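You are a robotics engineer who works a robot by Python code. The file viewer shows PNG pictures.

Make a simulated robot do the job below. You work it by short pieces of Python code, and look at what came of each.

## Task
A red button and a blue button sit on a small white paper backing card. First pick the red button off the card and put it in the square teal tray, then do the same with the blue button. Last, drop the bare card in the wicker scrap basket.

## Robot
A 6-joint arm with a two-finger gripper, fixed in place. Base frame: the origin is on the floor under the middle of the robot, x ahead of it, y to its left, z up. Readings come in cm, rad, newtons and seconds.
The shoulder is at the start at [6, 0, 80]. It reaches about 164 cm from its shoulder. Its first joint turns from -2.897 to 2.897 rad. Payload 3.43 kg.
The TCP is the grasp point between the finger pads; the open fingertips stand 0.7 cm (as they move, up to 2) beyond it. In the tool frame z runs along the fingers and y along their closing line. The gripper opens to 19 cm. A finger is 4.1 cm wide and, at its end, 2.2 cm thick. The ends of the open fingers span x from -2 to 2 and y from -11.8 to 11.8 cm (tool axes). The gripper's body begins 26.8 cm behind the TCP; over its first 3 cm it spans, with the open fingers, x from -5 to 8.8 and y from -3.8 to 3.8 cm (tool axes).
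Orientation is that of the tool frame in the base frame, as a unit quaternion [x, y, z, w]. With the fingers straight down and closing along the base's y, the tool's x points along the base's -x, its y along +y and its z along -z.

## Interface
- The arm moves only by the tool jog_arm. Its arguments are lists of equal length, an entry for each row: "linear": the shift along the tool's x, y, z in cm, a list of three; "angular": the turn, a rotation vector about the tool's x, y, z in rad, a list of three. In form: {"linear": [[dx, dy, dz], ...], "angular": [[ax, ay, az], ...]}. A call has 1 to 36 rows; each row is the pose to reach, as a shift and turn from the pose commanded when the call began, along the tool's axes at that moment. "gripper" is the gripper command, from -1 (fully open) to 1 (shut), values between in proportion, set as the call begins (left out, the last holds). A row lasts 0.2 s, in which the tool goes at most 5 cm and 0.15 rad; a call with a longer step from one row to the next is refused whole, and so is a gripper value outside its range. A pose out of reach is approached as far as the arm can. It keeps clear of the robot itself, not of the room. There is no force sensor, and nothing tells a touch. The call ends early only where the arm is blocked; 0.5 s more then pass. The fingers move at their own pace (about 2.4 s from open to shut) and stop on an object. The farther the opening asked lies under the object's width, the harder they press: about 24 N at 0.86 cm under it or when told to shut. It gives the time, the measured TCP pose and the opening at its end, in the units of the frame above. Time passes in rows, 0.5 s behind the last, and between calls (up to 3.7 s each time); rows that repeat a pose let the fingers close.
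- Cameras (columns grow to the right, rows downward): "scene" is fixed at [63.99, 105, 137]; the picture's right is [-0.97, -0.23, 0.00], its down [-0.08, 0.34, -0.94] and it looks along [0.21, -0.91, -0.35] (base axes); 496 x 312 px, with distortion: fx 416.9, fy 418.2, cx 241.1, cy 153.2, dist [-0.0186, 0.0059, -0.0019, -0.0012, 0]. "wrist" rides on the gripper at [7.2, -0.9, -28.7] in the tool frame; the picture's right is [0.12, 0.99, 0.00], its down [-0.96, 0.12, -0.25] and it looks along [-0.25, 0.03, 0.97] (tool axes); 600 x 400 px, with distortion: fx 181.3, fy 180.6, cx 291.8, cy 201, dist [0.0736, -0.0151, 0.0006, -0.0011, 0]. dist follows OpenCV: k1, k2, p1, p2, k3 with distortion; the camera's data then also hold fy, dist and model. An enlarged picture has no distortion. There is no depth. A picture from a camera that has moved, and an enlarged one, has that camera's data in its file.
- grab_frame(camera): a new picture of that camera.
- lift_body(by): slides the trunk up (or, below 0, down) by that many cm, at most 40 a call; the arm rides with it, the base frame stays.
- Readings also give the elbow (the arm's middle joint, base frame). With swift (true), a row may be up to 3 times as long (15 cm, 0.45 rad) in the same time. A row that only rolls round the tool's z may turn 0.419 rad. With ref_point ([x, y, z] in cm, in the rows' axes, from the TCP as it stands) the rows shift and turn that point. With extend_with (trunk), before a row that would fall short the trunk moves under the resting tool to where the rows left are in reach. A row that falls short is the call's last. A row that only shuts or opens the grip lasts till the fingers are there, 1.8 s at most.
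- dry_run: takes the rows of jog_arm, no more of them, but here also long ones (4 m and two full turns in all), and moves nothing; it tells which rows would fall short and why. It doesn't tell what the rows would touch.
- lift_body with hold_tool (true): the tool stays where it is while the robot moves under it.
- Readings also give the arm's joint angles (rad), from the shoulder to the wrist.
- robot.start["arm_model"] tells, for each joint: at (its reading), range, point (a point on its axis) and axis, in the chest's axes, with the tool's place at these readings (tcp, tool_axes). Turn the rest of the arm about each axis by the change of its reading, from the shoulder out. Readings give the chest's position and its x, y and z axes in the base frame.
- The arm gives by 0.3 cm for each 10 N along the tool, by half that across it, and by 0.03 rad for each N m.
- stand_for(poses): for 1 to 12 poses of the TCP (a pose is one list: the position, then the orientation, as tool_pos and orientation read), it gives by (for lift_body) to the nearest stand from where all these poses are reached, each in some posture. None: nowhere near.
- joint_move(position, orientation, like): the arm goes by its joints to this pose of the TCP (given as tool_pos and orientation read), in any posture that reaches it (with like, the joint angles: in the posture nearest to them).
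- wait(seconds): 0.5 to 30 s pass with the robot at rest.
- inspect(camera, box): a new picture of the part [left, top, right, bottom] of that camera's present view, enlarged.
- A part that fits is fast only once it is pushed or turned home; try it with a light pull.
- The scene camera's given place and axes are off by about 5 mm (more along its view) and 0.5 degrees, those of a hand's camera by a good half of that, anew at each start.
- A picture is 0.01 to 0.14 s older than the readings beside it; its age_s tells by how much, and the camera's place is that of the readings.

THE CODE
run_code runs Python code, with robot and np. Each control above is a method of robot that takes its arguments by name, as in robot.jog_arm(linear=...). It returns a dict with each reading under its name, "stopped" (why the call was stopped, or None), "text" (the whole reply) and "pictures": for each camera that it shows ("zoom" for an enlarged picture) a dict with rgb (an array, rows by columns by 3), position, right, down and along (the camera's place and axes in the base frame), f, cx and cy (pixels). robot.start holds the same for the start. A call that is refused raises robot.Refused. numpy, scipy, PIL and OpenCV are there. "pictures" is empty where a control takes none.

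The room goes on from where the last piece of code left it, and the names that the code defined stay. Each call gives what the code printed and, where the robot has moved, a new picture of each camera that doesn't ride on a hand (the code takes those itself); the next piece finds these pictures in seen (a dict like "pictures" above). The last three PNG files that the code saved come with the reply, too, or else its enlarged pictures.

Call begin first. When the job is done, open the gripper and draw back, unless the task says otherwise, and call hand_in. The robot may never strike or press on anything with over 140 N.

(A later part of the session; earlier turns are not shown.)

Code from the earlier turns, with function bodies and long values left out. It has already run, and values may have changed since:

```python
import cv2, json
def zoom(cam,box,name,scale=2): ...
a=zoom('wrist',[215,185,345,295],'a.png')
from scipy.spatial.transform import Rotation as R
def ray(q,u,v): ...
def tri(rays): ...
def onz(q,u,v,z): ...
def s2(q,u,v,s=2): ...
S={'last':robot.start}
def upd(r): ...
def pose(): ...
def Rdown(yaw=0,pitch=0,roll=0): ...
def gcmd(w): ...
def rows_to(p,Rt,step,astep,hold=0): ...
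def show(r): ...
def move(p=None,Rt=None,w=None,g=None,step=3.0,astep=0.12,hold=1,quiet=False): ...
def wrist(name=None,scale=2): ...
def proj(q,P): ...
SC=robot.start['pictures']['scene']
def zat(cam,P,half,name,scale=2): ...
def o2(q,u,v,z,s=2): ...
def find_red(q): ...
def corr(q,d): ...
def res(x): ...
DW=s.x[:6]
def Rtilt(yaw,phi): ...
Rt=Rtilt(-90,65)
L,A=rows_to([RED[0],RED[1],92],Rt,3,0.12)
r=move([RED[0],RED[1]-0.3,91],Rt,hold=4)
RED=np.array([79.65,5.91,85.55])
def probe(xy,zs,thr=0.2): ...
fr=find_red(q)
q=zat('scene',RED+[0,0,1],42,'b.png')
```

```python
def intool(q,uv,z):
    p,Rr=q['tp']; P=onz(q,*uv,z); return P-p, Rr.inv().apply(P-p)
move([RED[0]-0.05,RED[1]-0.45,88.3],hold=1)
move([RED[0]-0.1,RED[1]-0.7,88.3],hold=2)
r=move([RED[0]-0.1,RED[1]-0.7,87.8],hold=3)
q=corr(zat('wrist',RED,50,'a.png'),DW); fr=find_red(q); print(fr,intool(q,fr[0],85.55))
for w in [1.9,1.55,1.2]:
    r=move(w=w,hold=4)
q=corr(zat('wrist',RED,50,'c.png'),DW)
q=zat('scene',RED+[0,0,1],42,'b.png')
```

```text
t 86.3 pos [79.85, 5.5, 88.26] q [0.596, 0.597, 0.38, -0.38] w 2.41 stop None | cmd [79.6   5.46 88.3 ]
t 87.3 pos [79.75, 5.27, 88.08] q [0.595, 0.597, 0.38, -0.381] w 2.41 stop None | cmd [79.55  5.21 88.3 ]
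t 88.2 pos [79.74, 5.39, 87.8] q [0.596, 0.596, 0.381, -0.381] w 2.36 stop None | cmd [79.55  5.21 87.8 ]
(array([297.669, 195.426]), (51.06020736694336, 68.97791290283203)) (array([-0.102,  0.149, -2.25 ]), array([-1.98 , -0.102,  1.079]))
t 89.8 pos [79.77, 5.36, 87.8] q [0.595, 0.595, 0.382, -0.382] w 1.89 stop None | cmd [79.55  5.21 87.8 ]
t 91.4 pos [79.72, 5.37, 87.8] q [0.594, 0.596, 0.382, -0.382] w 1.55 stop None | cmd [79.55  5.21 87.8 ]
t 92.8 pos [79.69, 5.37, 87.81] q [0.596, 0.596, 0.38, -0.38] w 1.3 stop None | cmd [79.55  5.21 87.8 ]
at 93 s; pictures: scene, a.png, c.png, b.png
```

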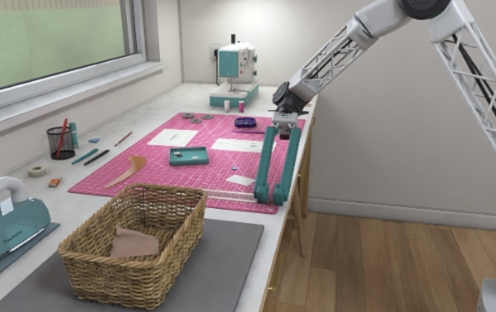

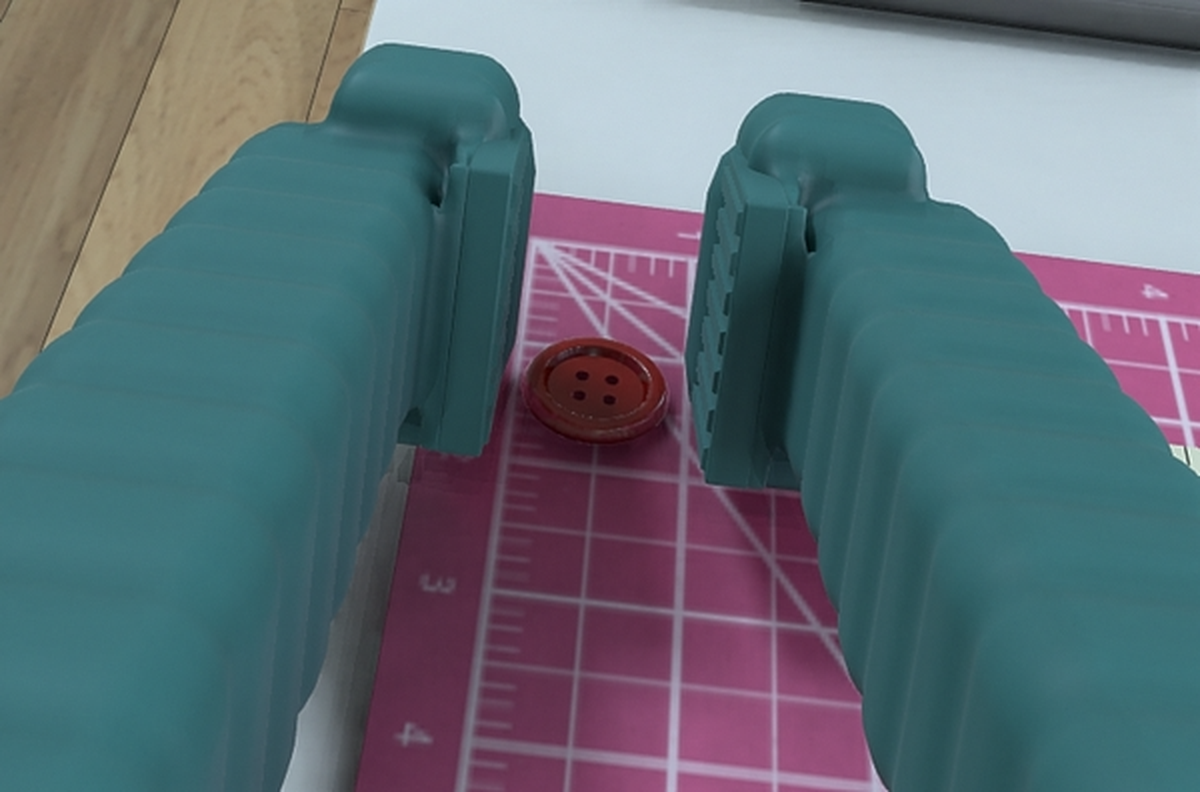

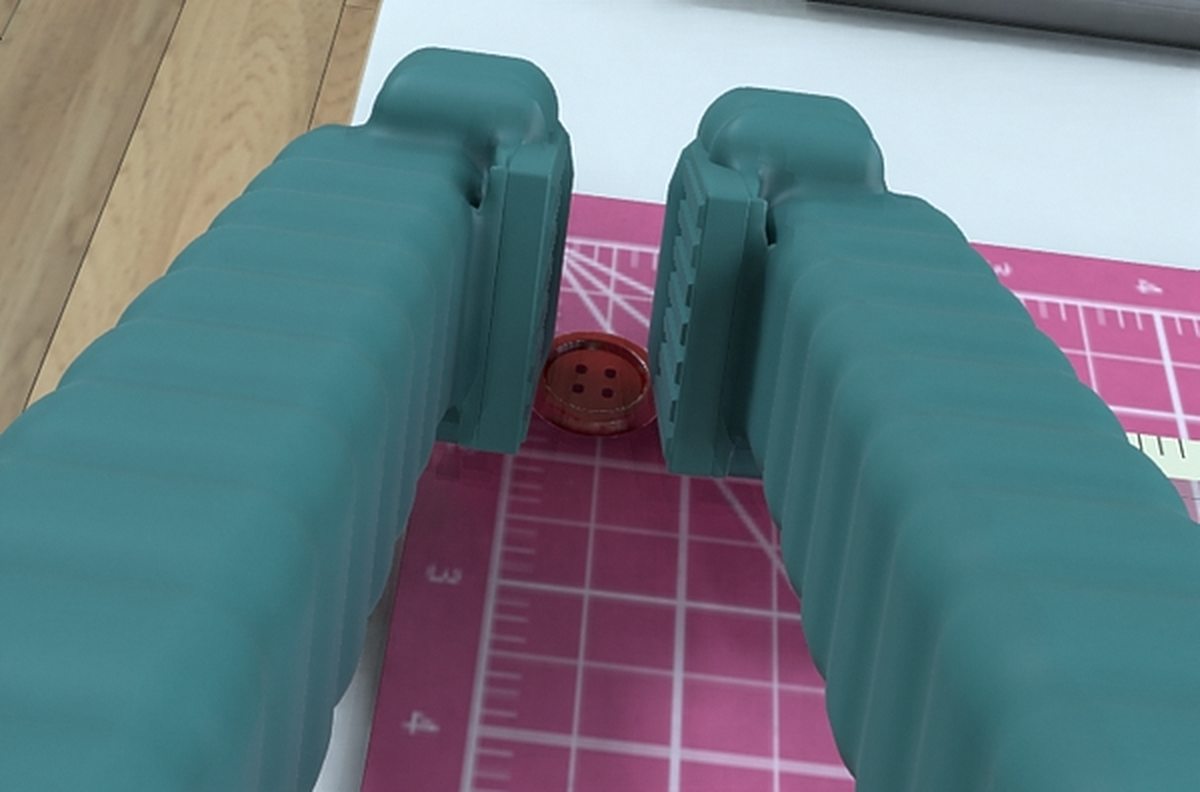

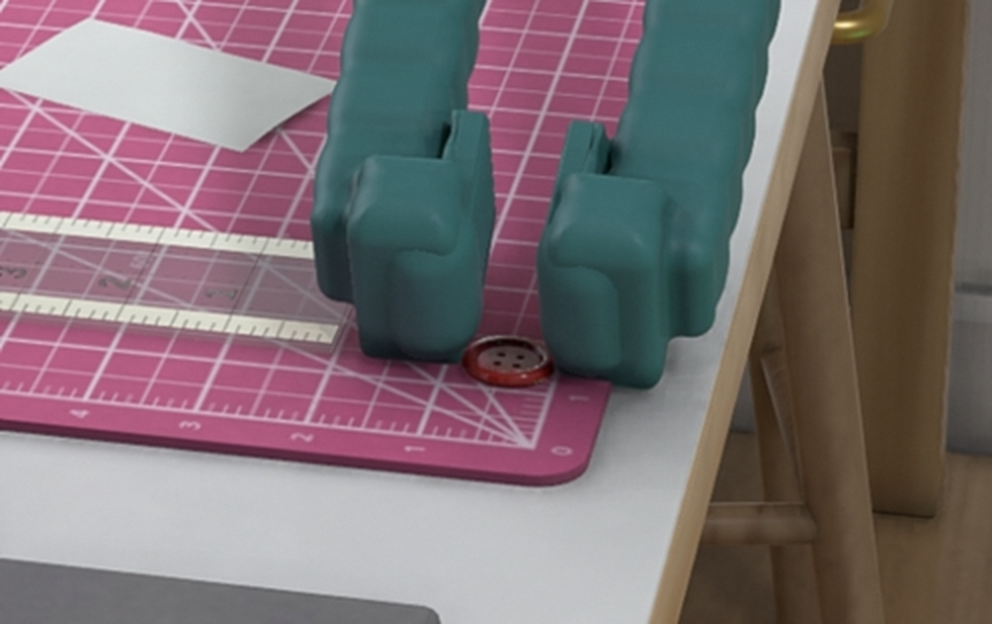

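```python
r=move(w=0.87,hold=4)
q=corr(zat('wrist',RED,50,'a.png'),DW)
move(S['cp']+[0,0,1.6],step=0.25,hold=3)
q=corr(zat('wrist',RED+[0,0,1.6],50,'c.png'),DW)
q=zat('scene',RED+[0,0,1],42,'b.png')
```

```text
t 94.4 pos [79.66, 5.28, 87.93] q [0.595, 0.597, 0.381, -0.381] w 1.29 stop None | cmd [79.55  5.21 87.8 ]
t 96.5 pos [79.64, 5.13, 89.39] q [0.595, 0.596, 0.381, -0.381] w 0.82 stop None | cmd [79.55  5.21 89.4 ]
at 97 s; pictures: scene, a.png, c.png, b.png
```

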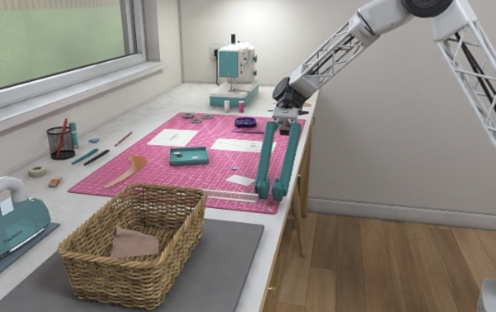

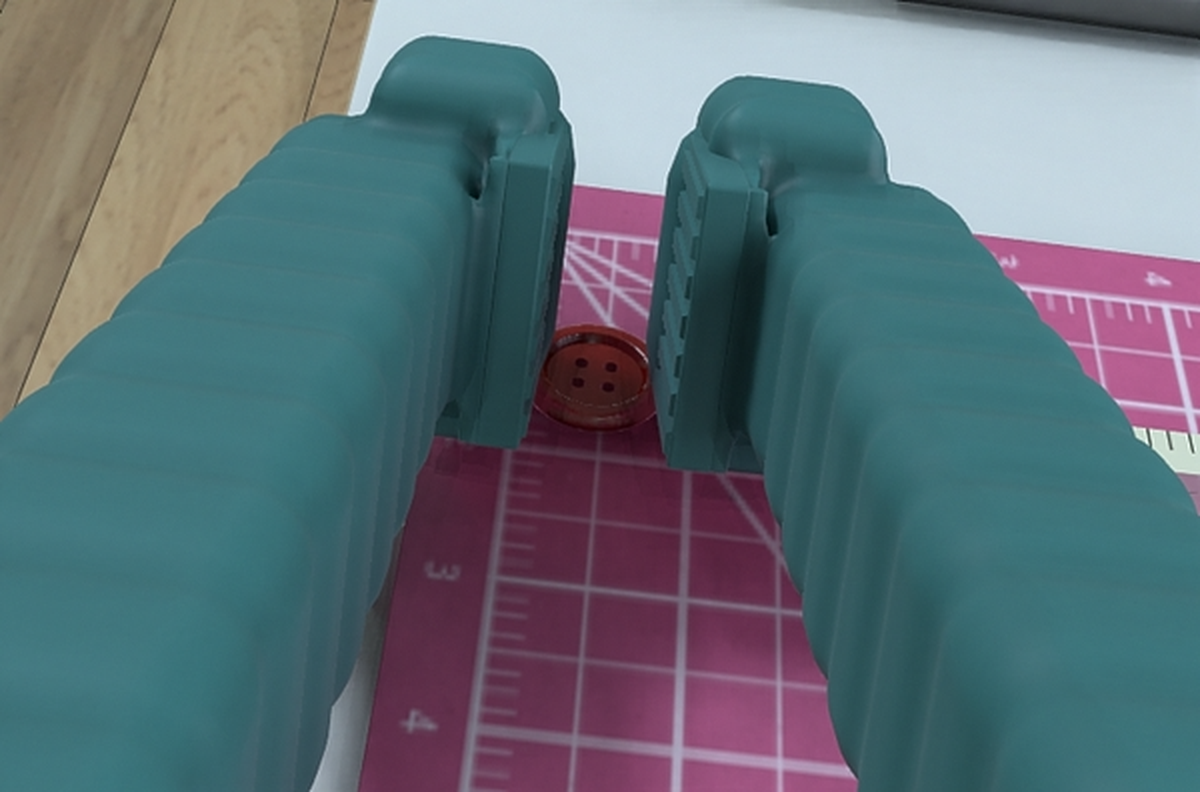

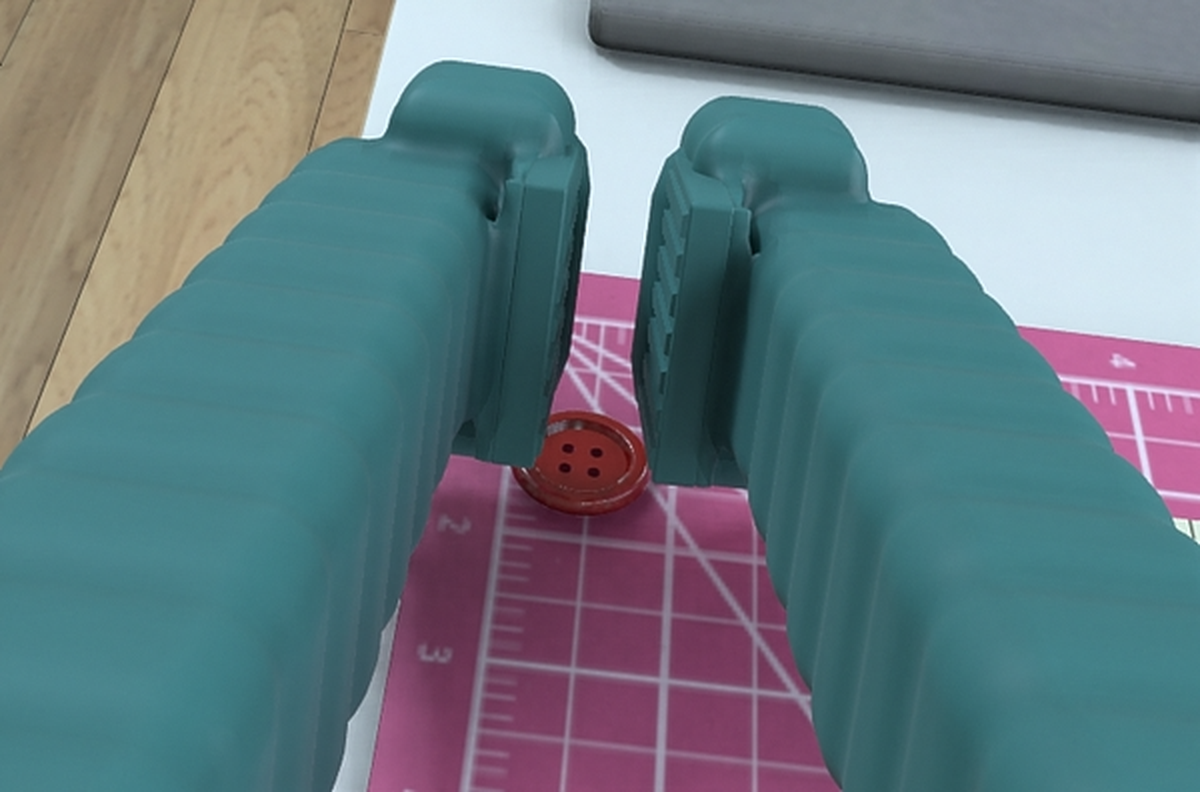

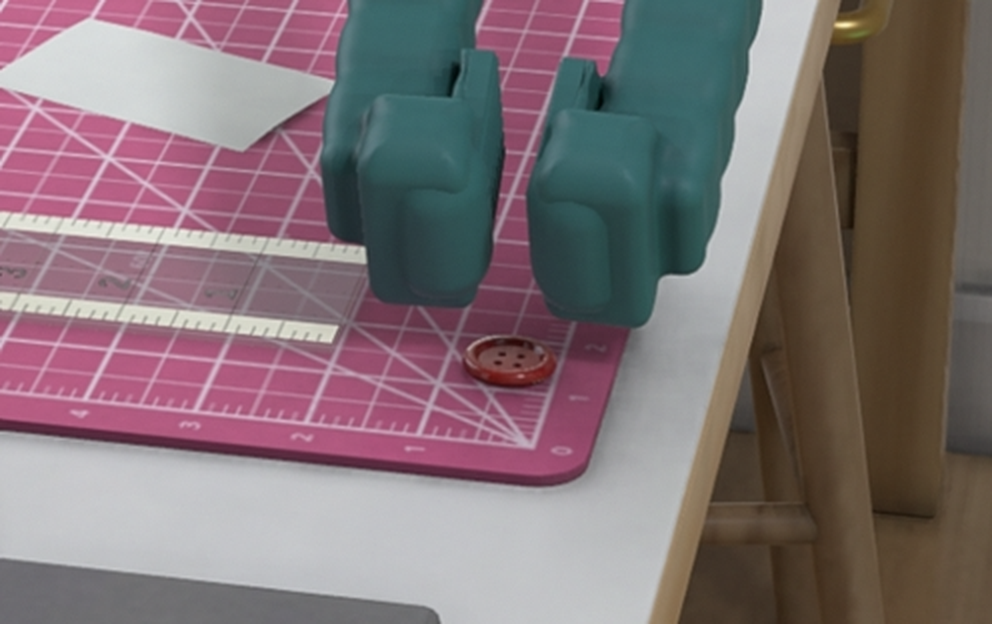

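```python
move([79.6,5.2,105],w=1.0,hold=0)
cam=np.array(SC['position']); 
dirv=np.array([0.2,-0.97,-0.14]); dirv/=np.linalg.norm(dirv)
P=cam+dirv*44
z=-dirv; y=np.cross(z,[0,0,1]); y/=np.linalg.norm(y); x=np.cross(y,z)
Re=R.from_matrix(np.c_[x,y,z]); print(P,Re.as_matrix())
move([76,20,126],hold=0)
L,A=rows_to(P,Re,3,0.12); print(robot.dry_run(linear=L,angular=A)['text'])
r=move(P,Re,hold=4); print(r['text'])
q=zat('scene',P+Re.apply([0,0,1]),42,'a.png'); print(proj(q,pose()[0])*2+.5)
```

```text
t 98.2 pos [79.93, 5.11, 104.91] q [0.597, 0.597, 0.379, -0.378] w 0.82 stop None | cmd [ 79.6   5.2 105. ]
[ 72.788  62.331 130.842] [[ 0.028  0.979 -0.2  ]
 [-0.137  0.202  0.97 ]
 [ 0.99   0.     0.14 ]]
t 100.4 pos [76.2, 20.06, 126.25] q [0.597, 0.597, 0.379, -0.378] w 0.82 stop None | cmd [ 76.  20. 126.]
every row is in reach
t 104.2 pos [72.83, 62.53, 130.86] q [-0.414, -0.51, -0.475, 0.585] w 0.82 stop None | cmd [ 72.788  62.331 130.842]
clock: 104.2
tool_pos: [72.83, 62.53, 130.86]
orientation: [-0.414, -0.51, -0.475, 0.585]
gripper_width: 0.82
joint angles: [-0.288, 0.379, 0.0, 1.658, 1.73, 1.56, 1.098]
elbow: [35.31, 8.58, 143.86]
joints allow a turn about the tool's z of: [1.92, -4.014]
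trunk travel left (down, up): [-17.5, 6.5]
chest position: [0.03, 0.11, 80.05]
chest axes: [[1.0, 0.0, -0.0001], [0.0, 1.0, -0.0002], [0.0001, 0.0002, 1.0]]
[482.032 312.115]
at 104 s; pictures: scene, a.png
```

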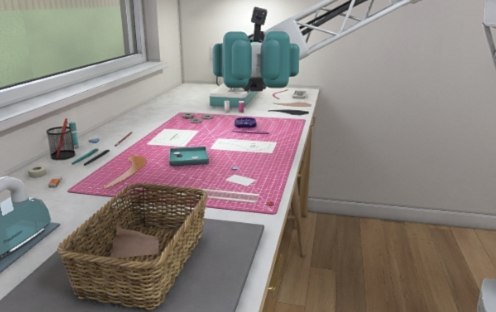

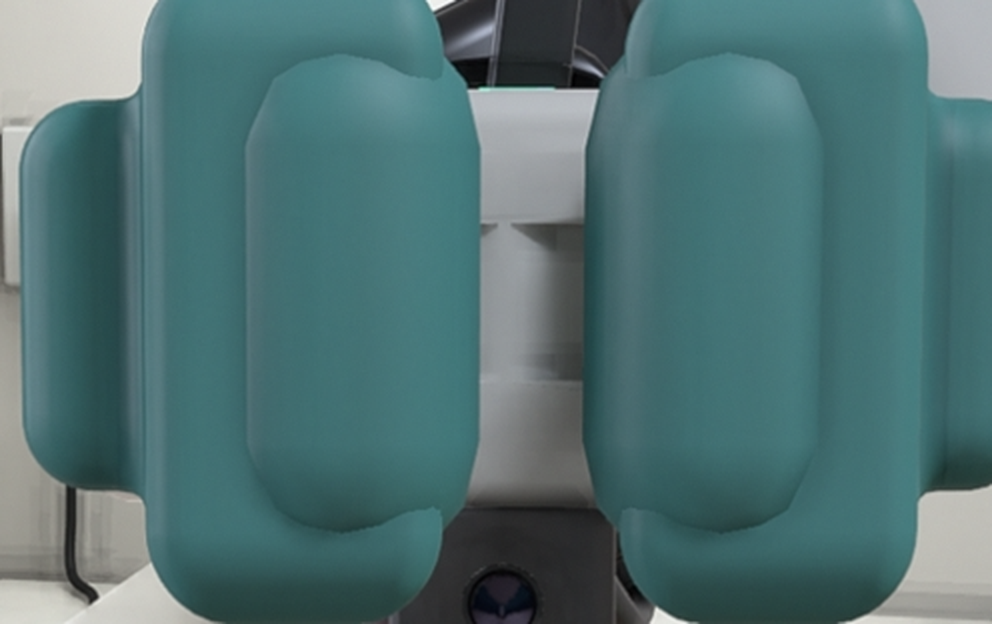

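```python
move([76,20,120],Rtilt(-90,40),hold=0)
move([78.5,12,100],Rdown(0),w=1.2,hold=0)
move([80,15.0,89],hold=2)
probe([80,15.0],[87.6,87.3,87.15,87.0,86.85,86.7,86.5,86.3],thr=0.25)
move([80,15.0,90],hold=0)
move([80,-3,90],hold=2)
probe([80,-3],[87.6,87.45,87.3,87.15,87.0,86.85],thr=0.25)
move([80,-3,91],hold=0)
move([78.5,8.5,91],Rdown(-45),w=6,hold=4)
q=corr(zat('wrist',[78.5,8.5,85.3],50,'a.png'),DW); fr=find_red(q); print(fr,onz(q,*fr[0],85.6))
qc=q
q=zat('scene',[78.5,8.5,85.3],42,'b.png')
```

```text
t 107.7 pos [76.07, 20.0, 120.06] q [0.663, 0.664, 0.243, -0.245] w 0.82 stop None | cmd [ 76.  20. 120.]
t 111.1 pos [78.56, 12.21, 100.14] q [0.0, 1.0, 0.0, 0.001] w 1.21 stop None | cmd [ 78.5  12.  100. ]
t 112.4 pos [79.93, 15.16, 88.96] q [-0.001, 1.0, -0.001, -0.001] w 1.21 stop None | cmd [80. 15. 89.]
t 113.3 pos [80.05, 15.23, 87.67] q [0.0, 1.0, 0.0, 0.0] w 1.21 stop None | cmd [80.  15.  87.6]
t 114.2 pos [80.07, 15.03, 87.57] q [-0.002, 1.0, 0.004, 0.001] w 1.21 stop None | cmd [80.  15.  87.3]
t 114.9 pos [80.23, 15.16, 89.91] q [-0.001, 1.0, 0.001, 0.001] w 1.21 stop None | cmd [80. 15. 90.]
t 116.7 pos [80.13, -2.84, 90.16] q [-0.001, 1.0, 0.003, 0.001] w 1.21 stop None | cmd [80. -3. 90.]
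t 117.5 pos [80.06, -2.65, 87.81] q [0.001, 1.0, -0.001, 0.0] w 1.21 stop None | cmd [80.  -3.  87.6]
t 118.4 pos [80.13, -2.57, 87.53] q [0.001, 1.0, -0.001, 0.0] w 1.21 stop None | cmd [80.   -3.   87.45]
t 119.3 pos [80.12, -2.74, 87.28] q [0.001, 1.0, -0.001, 0.0] w 1.21 stop None | cmd [80.  -3.  87.3]
t 120.2 pos [80.11, -2.68, 87.31] q [0.001, 1.0, -0.001, 0.0] w 1.13 stop None | cmd [80.   -3.   87.15]
t 121.1 pos [80.11, -2.68, 87.31] q [0.001, 1.0, 0.0, 0.0] w 1.13 stop None | cmd [80. -3. 87.]
t 122.0 pos [79.96, -3.02, 91.05] q [0.0, 1.0, -0.001, 0.001] w 1.16 stop None | cmd [80. -3. 91.]
t 124.2 pos [78.53, 8.55, 91.05] q [0.38, 0.925, 0.001, -0.001] w 5.99 stop None | cmd [78.5  8.5 91. ]
(array([261.744, 258.236]), (60.21504592895508, 62.941314697265625)) [79.537  6.133 85.6  ]
at 124 s; pictures: scene, a.png, b.png
```

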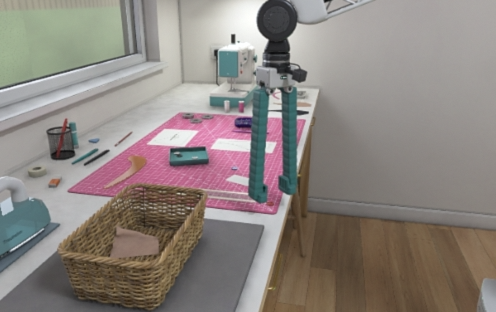

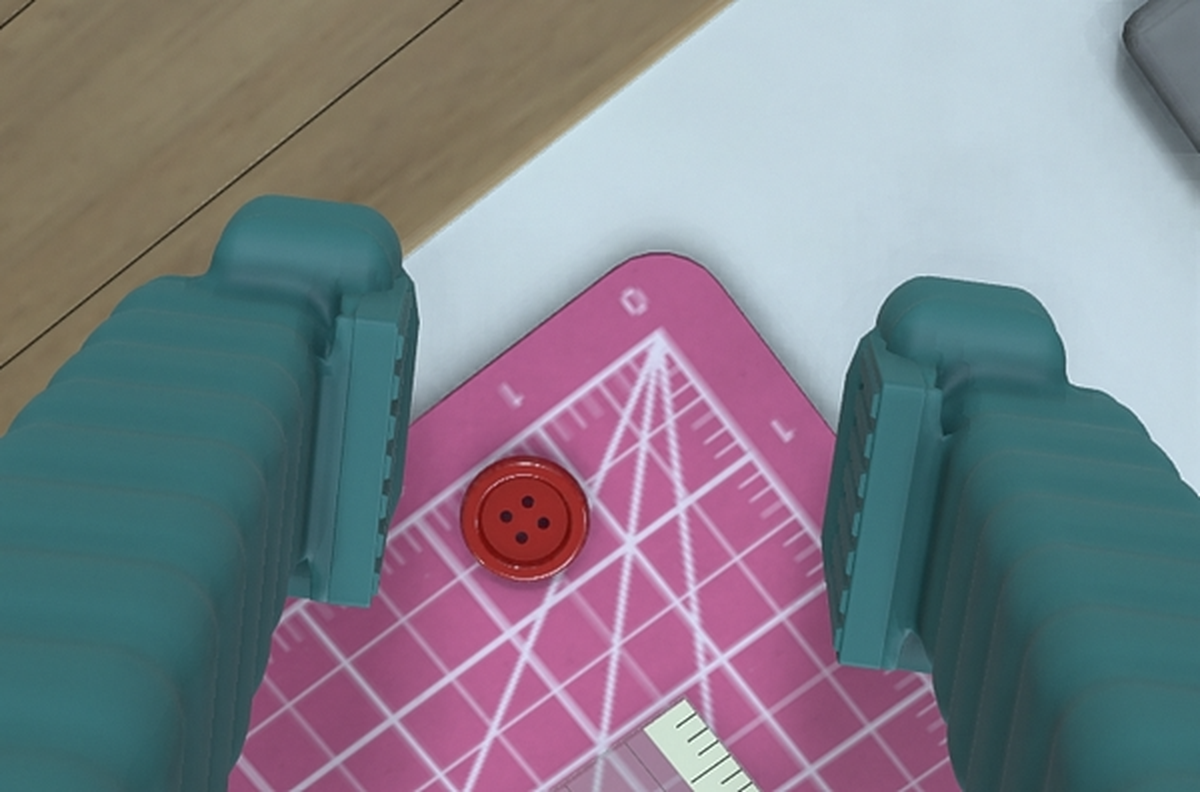

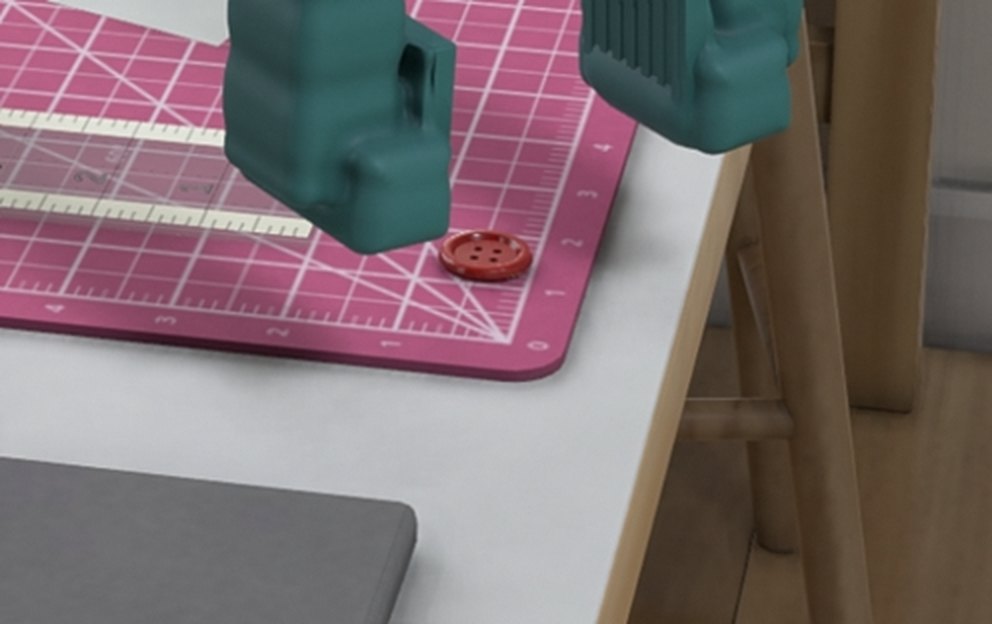

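```python
RED=np.array([79.57,6.0,85.6])
move([RED[0],RED[1],88.3],Rdown(-45),w=2.0,hold=5)
q=corr(zat('wrist',RED,50,'a.png'),DW); fr=find_red(q); print(fr,intool(q,fr[0],85.6))
move([RED[0],RED[1],87.4],hold=2)
move([RED[0],RED[1],86.9],hold=3)
for w in [1.55,1.2,0.87]:
    r=move(w=w,hold=4)
q=corr(zat('wrist',RED,50,'a.png'),DW)
for z in [87.1,87.25,87.4,87.55,87.8,88.6]:
    move([RED[0],RED[1],z],step=0.2,hold=1)
q=corr(zat('wrist',RED,50,'c.png'),DW)
q=zat('scene',RED+[0,0,1],42,'b.png')
```

```text
t 125.7 pos [79.77, 6.24, 88.37] q [0.382, 0.924, 0.002, -0.001] w 1.97 stop None | cmd [79.57  6.   88.3 ]
(array([303.009, 188.61 ]), (58.96854019165039, 69.43405151367188)) (array([-0.153, -0.236, -2.77 ]), array([-0.068, -0.283,  2.769]))
t 126.4 pos [79.73, 6.12, 87.38] q [0.383, 0.924, 0.002, 0.0] w 1.97 stop None | cmd [79.57  6.   87.4 ]
t 127.3 pos [79.68, 6.15, 87.33] q [0.383, 0.924, 0.001, 0.001] w 1.97 stop None | cmd [79.57  6.   86.9 ]
t 128.9 pos [79.68, 6.12, 87.21] q [0.383, 0.924, 0.0, 0.0] w 1.64 stop None | cmd [79.57  6.   86.9 ]
t 130.5 pos [79.65, 6.11, 87.21] q [0.383, 0.924, 0.0, 0.001] w 1.44 stop None | cmd [79.57  6.   86.9 ]
t 132.1 pos [79.66, 6.12, 87.21] q [0.383, 0.924, 0.0, 0.001] w 1.24 stop None | cmd [79.57  6.   86.9 ]
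t 132.6 pos [79.66, 6.13, 87.21] q [0.383, 0.924, 0.0, 0.001] w 1.24 stop None | cmd [79.57  6.   87.1 ]
t 133.1 pos [79.67, 6.13, 87.21] q [0.383, 0.924, 0.0, 0.001] w 1.24 stop None | cmd [79.57  6.   87.25]
t 133.8 pos [79.67, 6.06, 87.36] q [0.383, 0.924, 0.0, 0.001] w 1.24 stop None | cmd [79.57  6.   87.4 ]
t 134.3 pos [79.6, 6.08, 87.55] q [0.383, 0.924, 0.0, 0.001] w 1.24 stop None | cmd [79.57  6.   87.55]
t 135.3 pos [79.69, 6.0, 87.73] q [0.383, 0.924, 0.0, 0.0] w 1.24 stop None | cmd [79.57  6.   87.8 ]
t 136.6 pos [79.54, 6.13, 88.51] q [0.383, 0.924, 0.0, 0.001] w 1.24 stop None | cmd [79.57  6.   88.6 ]
at 137 s; pictures: scene, a.png, c.png, b.png
```

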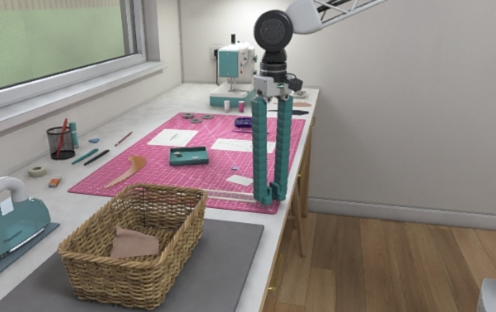

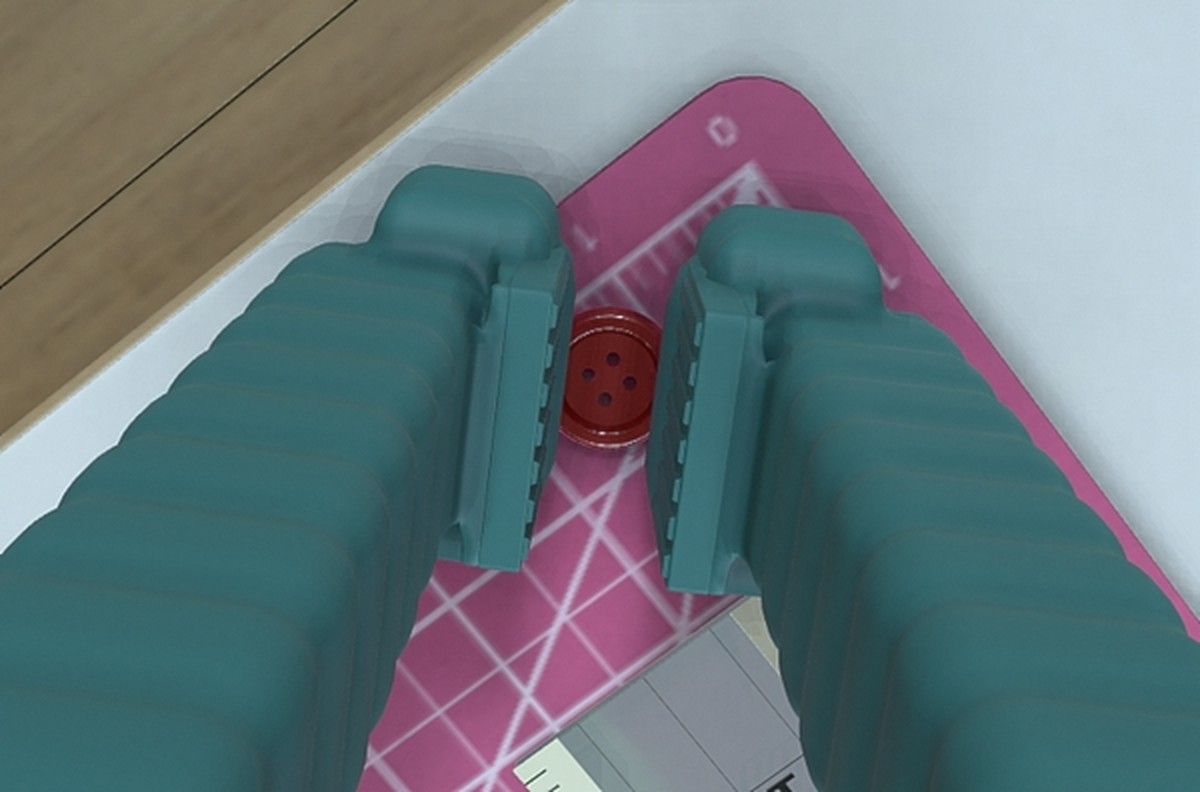

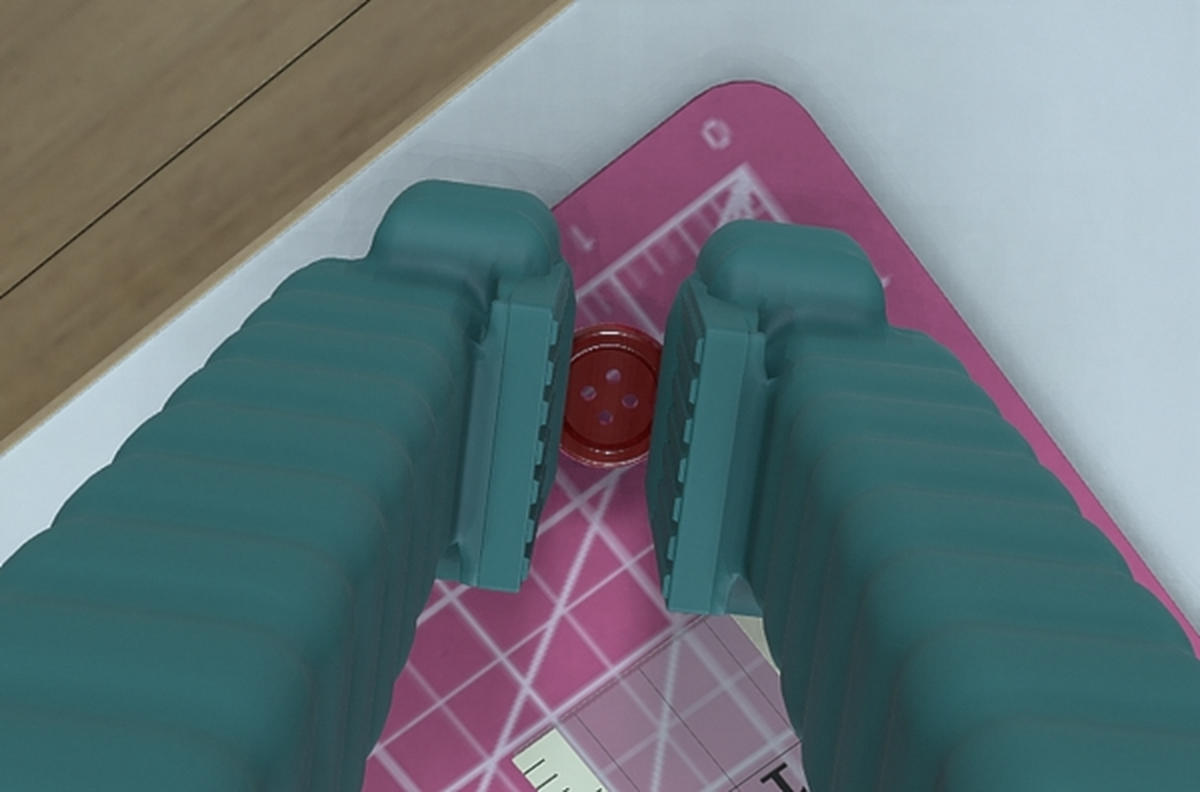

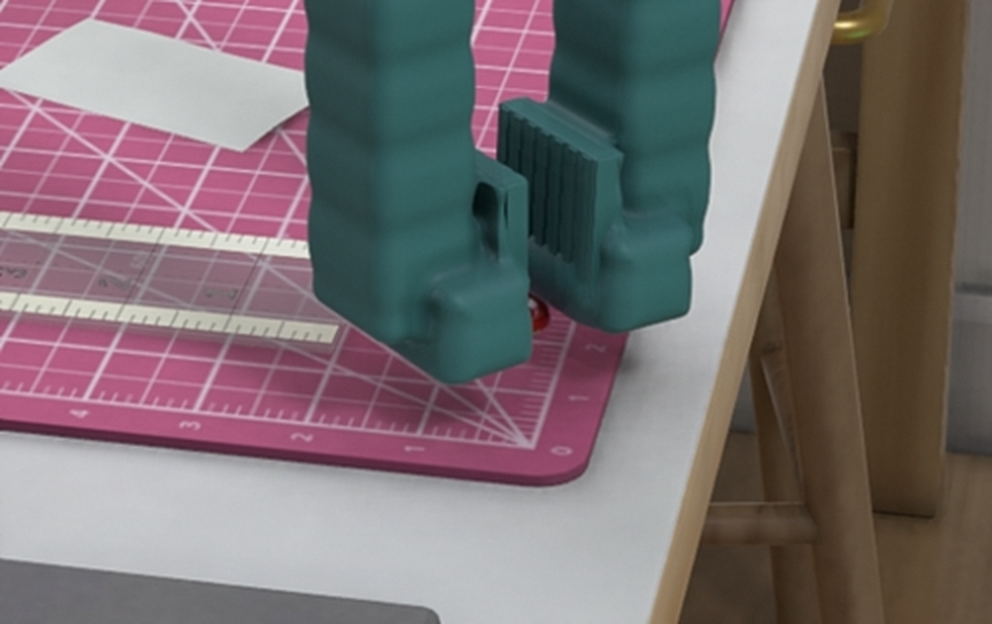

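```python
def smooth(p,Rt=None,T=3.0,hold=1):
    Rt=S['cR'] if Rt is None else Rt
    p0,R0=S['cp'],S['cR']; dl=R0.inv().apply(np.array(p,float)-p0); rv=(R0.inv()*Rt).as_rotvec()
    n=int(round(T/0.2)); ts=[0.5-0.5*np.cos(np.pi*(i+1)/n) for i in range(n)]+[1]*hold
    r=upd(robot.jog_arm(linear=[list(map(float,dl*t)) for t in ts],angular=[list(map(float,rv*t)) for t in ts]))
    if r['stopped']: print('STOPPED',r['text']); S['cp'],S['cR']=pose()
    else: S['cp']=np.array(p,float); S['cR']=Rt
    show(r); return r
print([o2(a,*uv,85.8) for uv in [(397,524),(359,562),(338,647),(303,669)]])
smooth([84,2,90.5],T=1.4,hold=0)
r=smooth([110.9,-24.6,90.6],Rdown(-70),T=4.4,hold=2)
q=corr(zat('wrist',[111,-23,86],90,'a.png'),DW); qt=q
q=zat('scene',[111,-23,87],42,'b.png')
```

```text
[array([106.38 , -19.558,  85.8  ]), array([109.122, -21.597,  85.8  ]), array([114.969, -22.508,  85.8  ]), array([116.725, -24.5  ,  85.8  ])]
t 138.3 pos [84.21, 2.15, 90.51] q [0.383, 0.924, 0.0, 0.0] w 1.24 stop None | cmd [84.   2.  90.5]
t 143.2 pos [110.95, -24.39, 90.56] q [0.574, 0.819, 0.0, 0.0] w 1.24 stop None | cmd [110.9 -24.6  90.6]
at 143 s; pictures: scene, a.png, b.png
```

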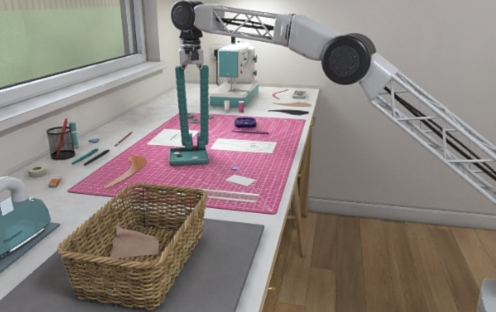

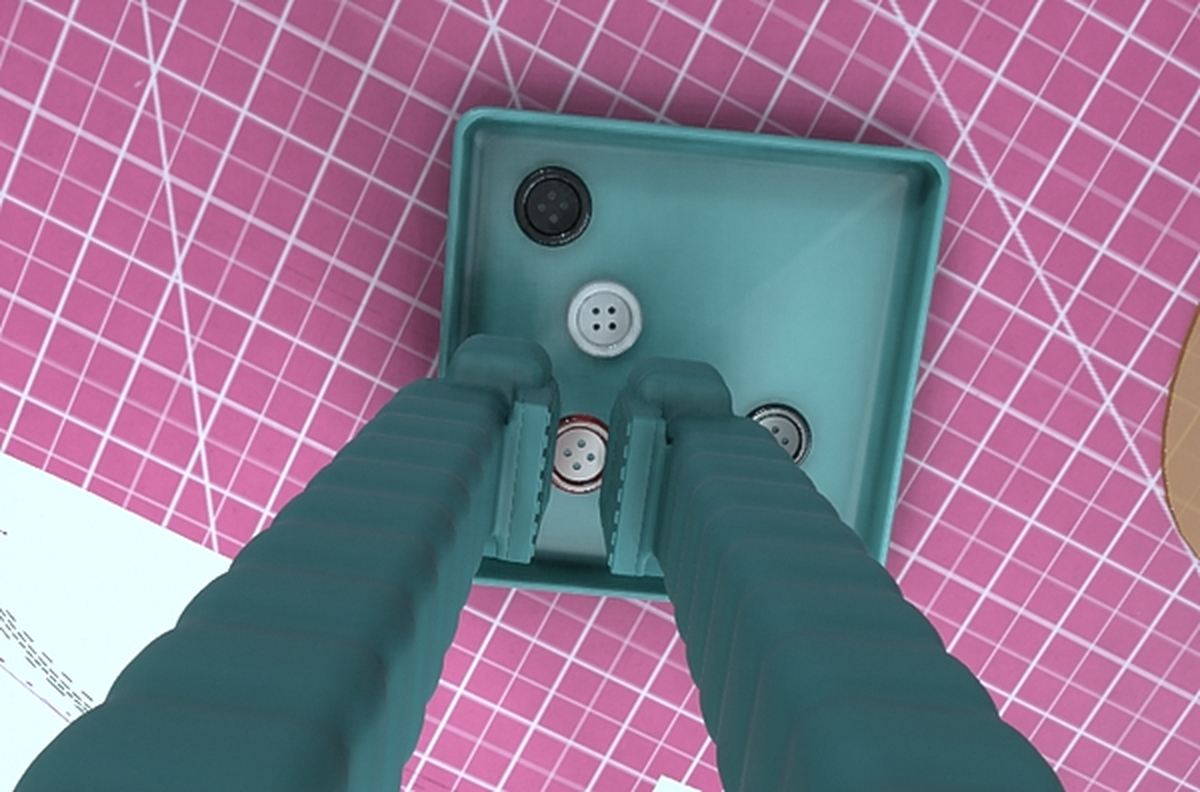

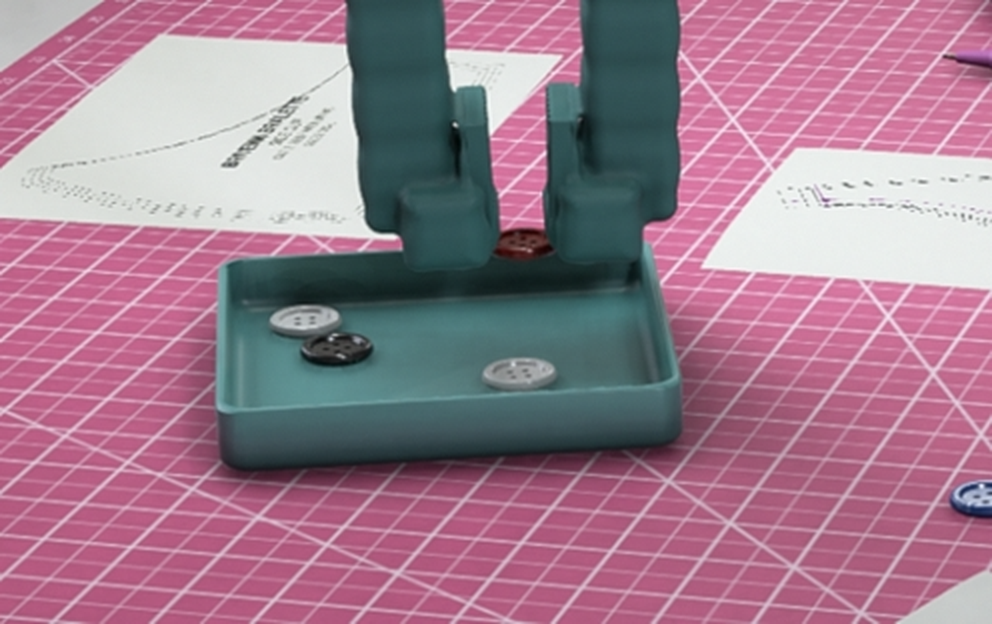

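```python
for uv in [(462,112),(944,155),(560,590),(445,380),(890,540)]:
    P=o2(qt,*uv,87.4); print(P, qt['tp'][1].inv().apply(P-qt['tp'][0]))
p=S['cp']+S['cR'].apply([0.5,1.1,0])
smooth(p,T=0.6,hold=0)
p[2]=88.15
smooth(p,T=1.2,hold=2)
q=zat('scene',[111,-23,87],42,'b.png')
move(w=2.0,hold=4)
smooth(p+[0,0,6],T=1.4)
move(w=6,hold=3)
q=corr(zat('wrist',[111,-23,86],90,'a.png'),DW)
q=zat('scene',[111,-23,87],42,'c.png')
```

```text
[104.45  -18.216  87.4  ] [ 8.022 -4.003  3.16 ]
[115.879 -13.55   87.4  ] [8.508 8.332 3.16 ]
[112.463 -28.533  87.4  ] [-4.411  0.008  3.16 ]
[107.025 -24.621  87.4  ] [ 1.122 -3.768  3.16 ]
[119.946 -23.049  87.4  ] [-1.809  8.914  3.16 ]
t 144.2 pos [111.76, -23.68, 90.41] q [0.574, 0.819, -0.001, 0.0] w 1.24 stop None | cmd [111.763 -23.754  90.6  ]
t 145.8 pos [111.9, -23.66, 88.15] q [0.574, 0.819, 0.0, 0.0] w 1.24 stop None | cmd [111.763 -23.754  88.15 ]
t 147.4 pos [111.91, -23.67, 88.12] q [0.574, 0.819, 0.0, 0.0] w 2.02 stop None | cmd [111.763 -23.754  88.15 ]
t 149.2 pos [111.82, -23.58, 94.14] q [0.574, 0.819, 0.001, 0.001] w 2.02 stop None | cmd [111.763 -23.754  94.15 ]
t 151.0 pos [111.79, -23.59, 94.14] q [0.574, 0.819, 0.0, 0.001] w 6.03 stop None | cmd [111.763 -23.754  94.15 ]
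at 151 s; pictures: scene, b.png, a.png, c.png
```

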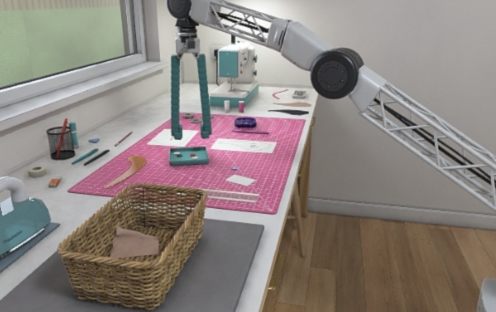

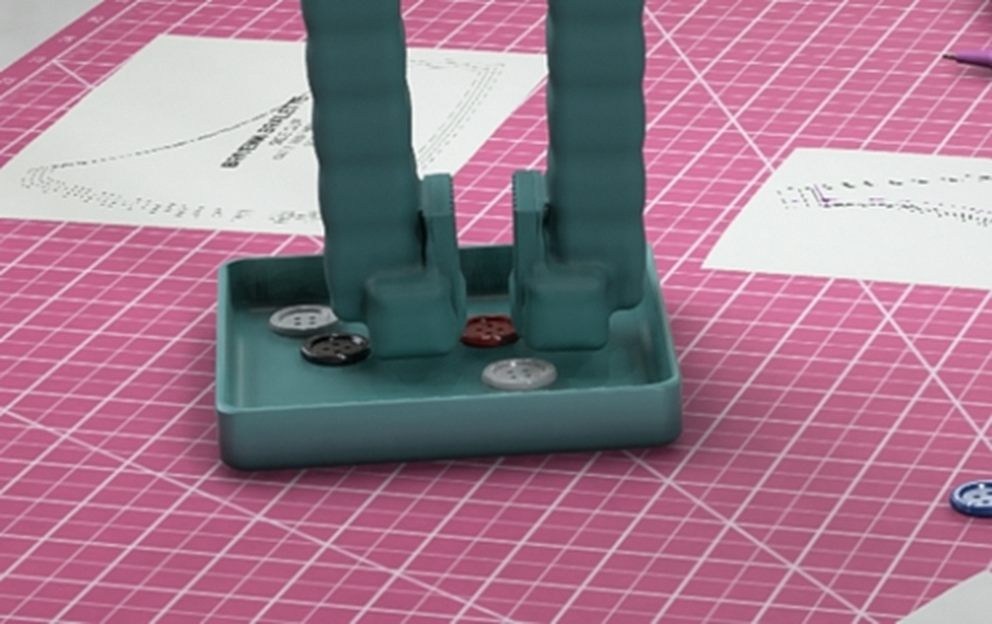

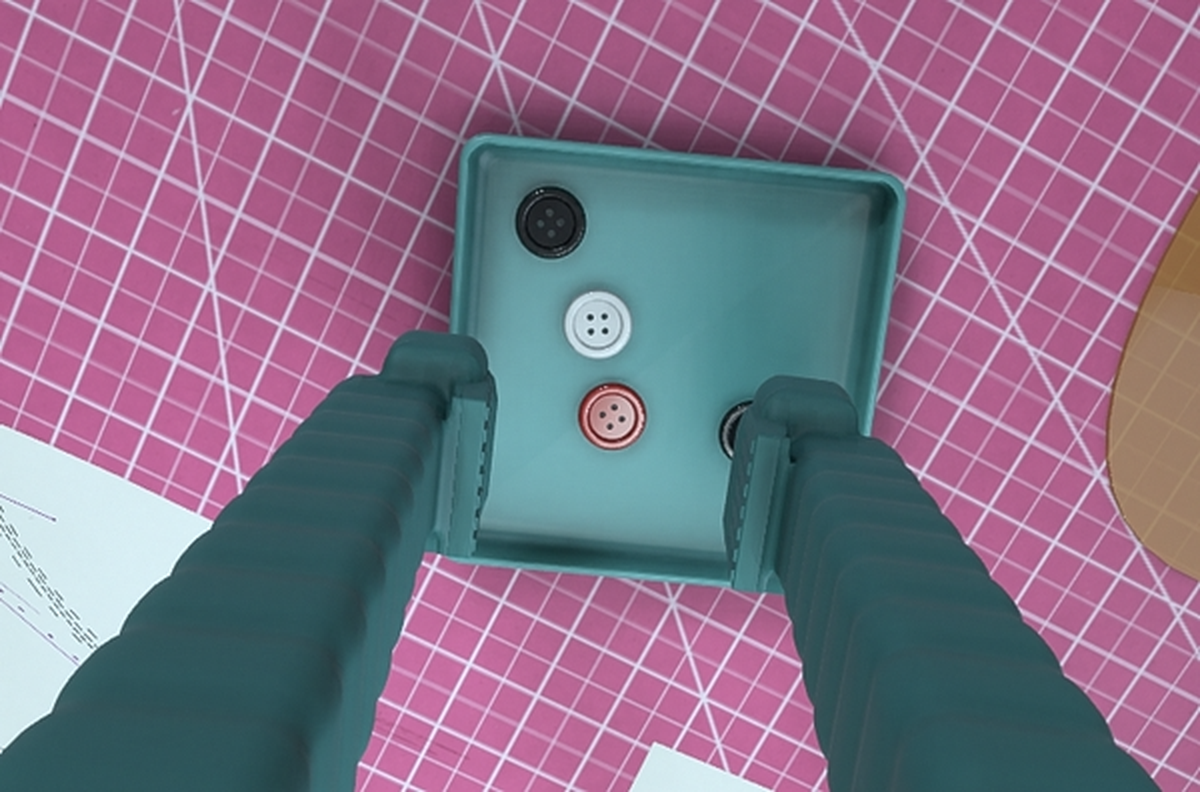

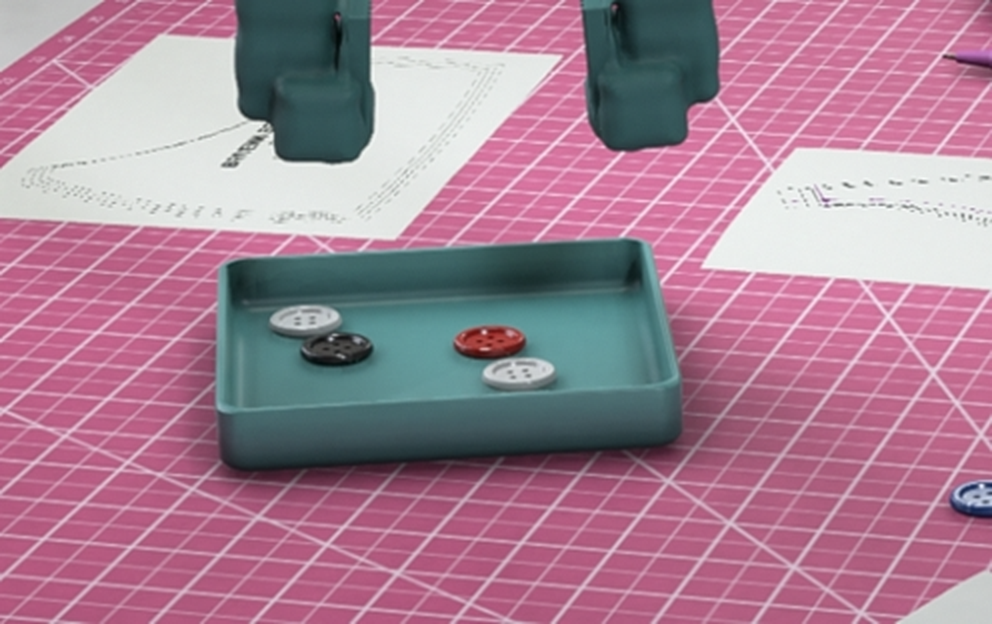

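```python
def find_blue(q):
    im=q['rgb'].astype(float); r_,g_,b_=im[...,0],im[...,1],im[...,2]
    m=((b_>1.25*r_)&(b_>1.2*g_)&(b_>35)).astype(np.uint8)
    m=cv2.morphologyEx(m,cv2.MORPH_CLOSE,np.ones((5,5),np.uint8))
    cs,_=cv2.findContours(m,cv2.RETR_EXTERNAL,cv2.CHAIN_APPROX_NONE)
    if not cs: return None
    c=max(cs,key=cv2.contourArea)
    if len(c)<20: return None
    h=cv2.convexHull(c); M=cv2.moments(h); e=cv2.fitEllipse(h) if len(h)>5 else [0,0]
    return np.array([M['m10']/M['m00'],M['m01']/M['m00']]),e[1]
BL=np.array([94.6,-16.2,85.6])
smooth([BL[0],BL[1],94],Rdown(-70),T=2.4,hold=2)
q=corr(zat('wrist',BL,50,'a.png'),DW); fb=find_blue(q); print(fb,onz(q,*fb[0],85.6))
BL=onz(q,*fb[0],85.6)
move([BL[0],BL[1],89],w=3.0,hold=5)
q=corr(zat('wrist',BL,50,'c.png'),DW); fb=find_blue(q); print(fb,onz(q,*fb[0],85.6),intool(q,fb[0],85.6))
q=zat('scene',BL+[0,0,1],42,'b.png')
```

```text
t 154.2 pos [94.67, -16.37, 93.85] q [0.574, 0.819, 0.0, 0.001] w 6.03 stop None | cmd [ 94.6 -16.2  94. ]
(array([305.445, 188.293]), (59.70750045776367, 60.34384536743164)) [ 94.786 -16.083  85.6  ]
t 155.7 pos [94.9, -16.33, 88.99] q [0.574, 0.819, 0.0, 0.001] w 3.05 stop None | cmd [ 94.786 -16.083  89.   ]
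(array([300.386, 189.215]), (69.0279541015625, 69.52244567871094)) [ 94.757 -16.153  85.6  ] (array([-0.143,  0.177, -3.39 ]), array([ 0.22 , -0.078,  3.39 ]))
at 156 s; pictures: scene, a.png, c.png, b.png
```

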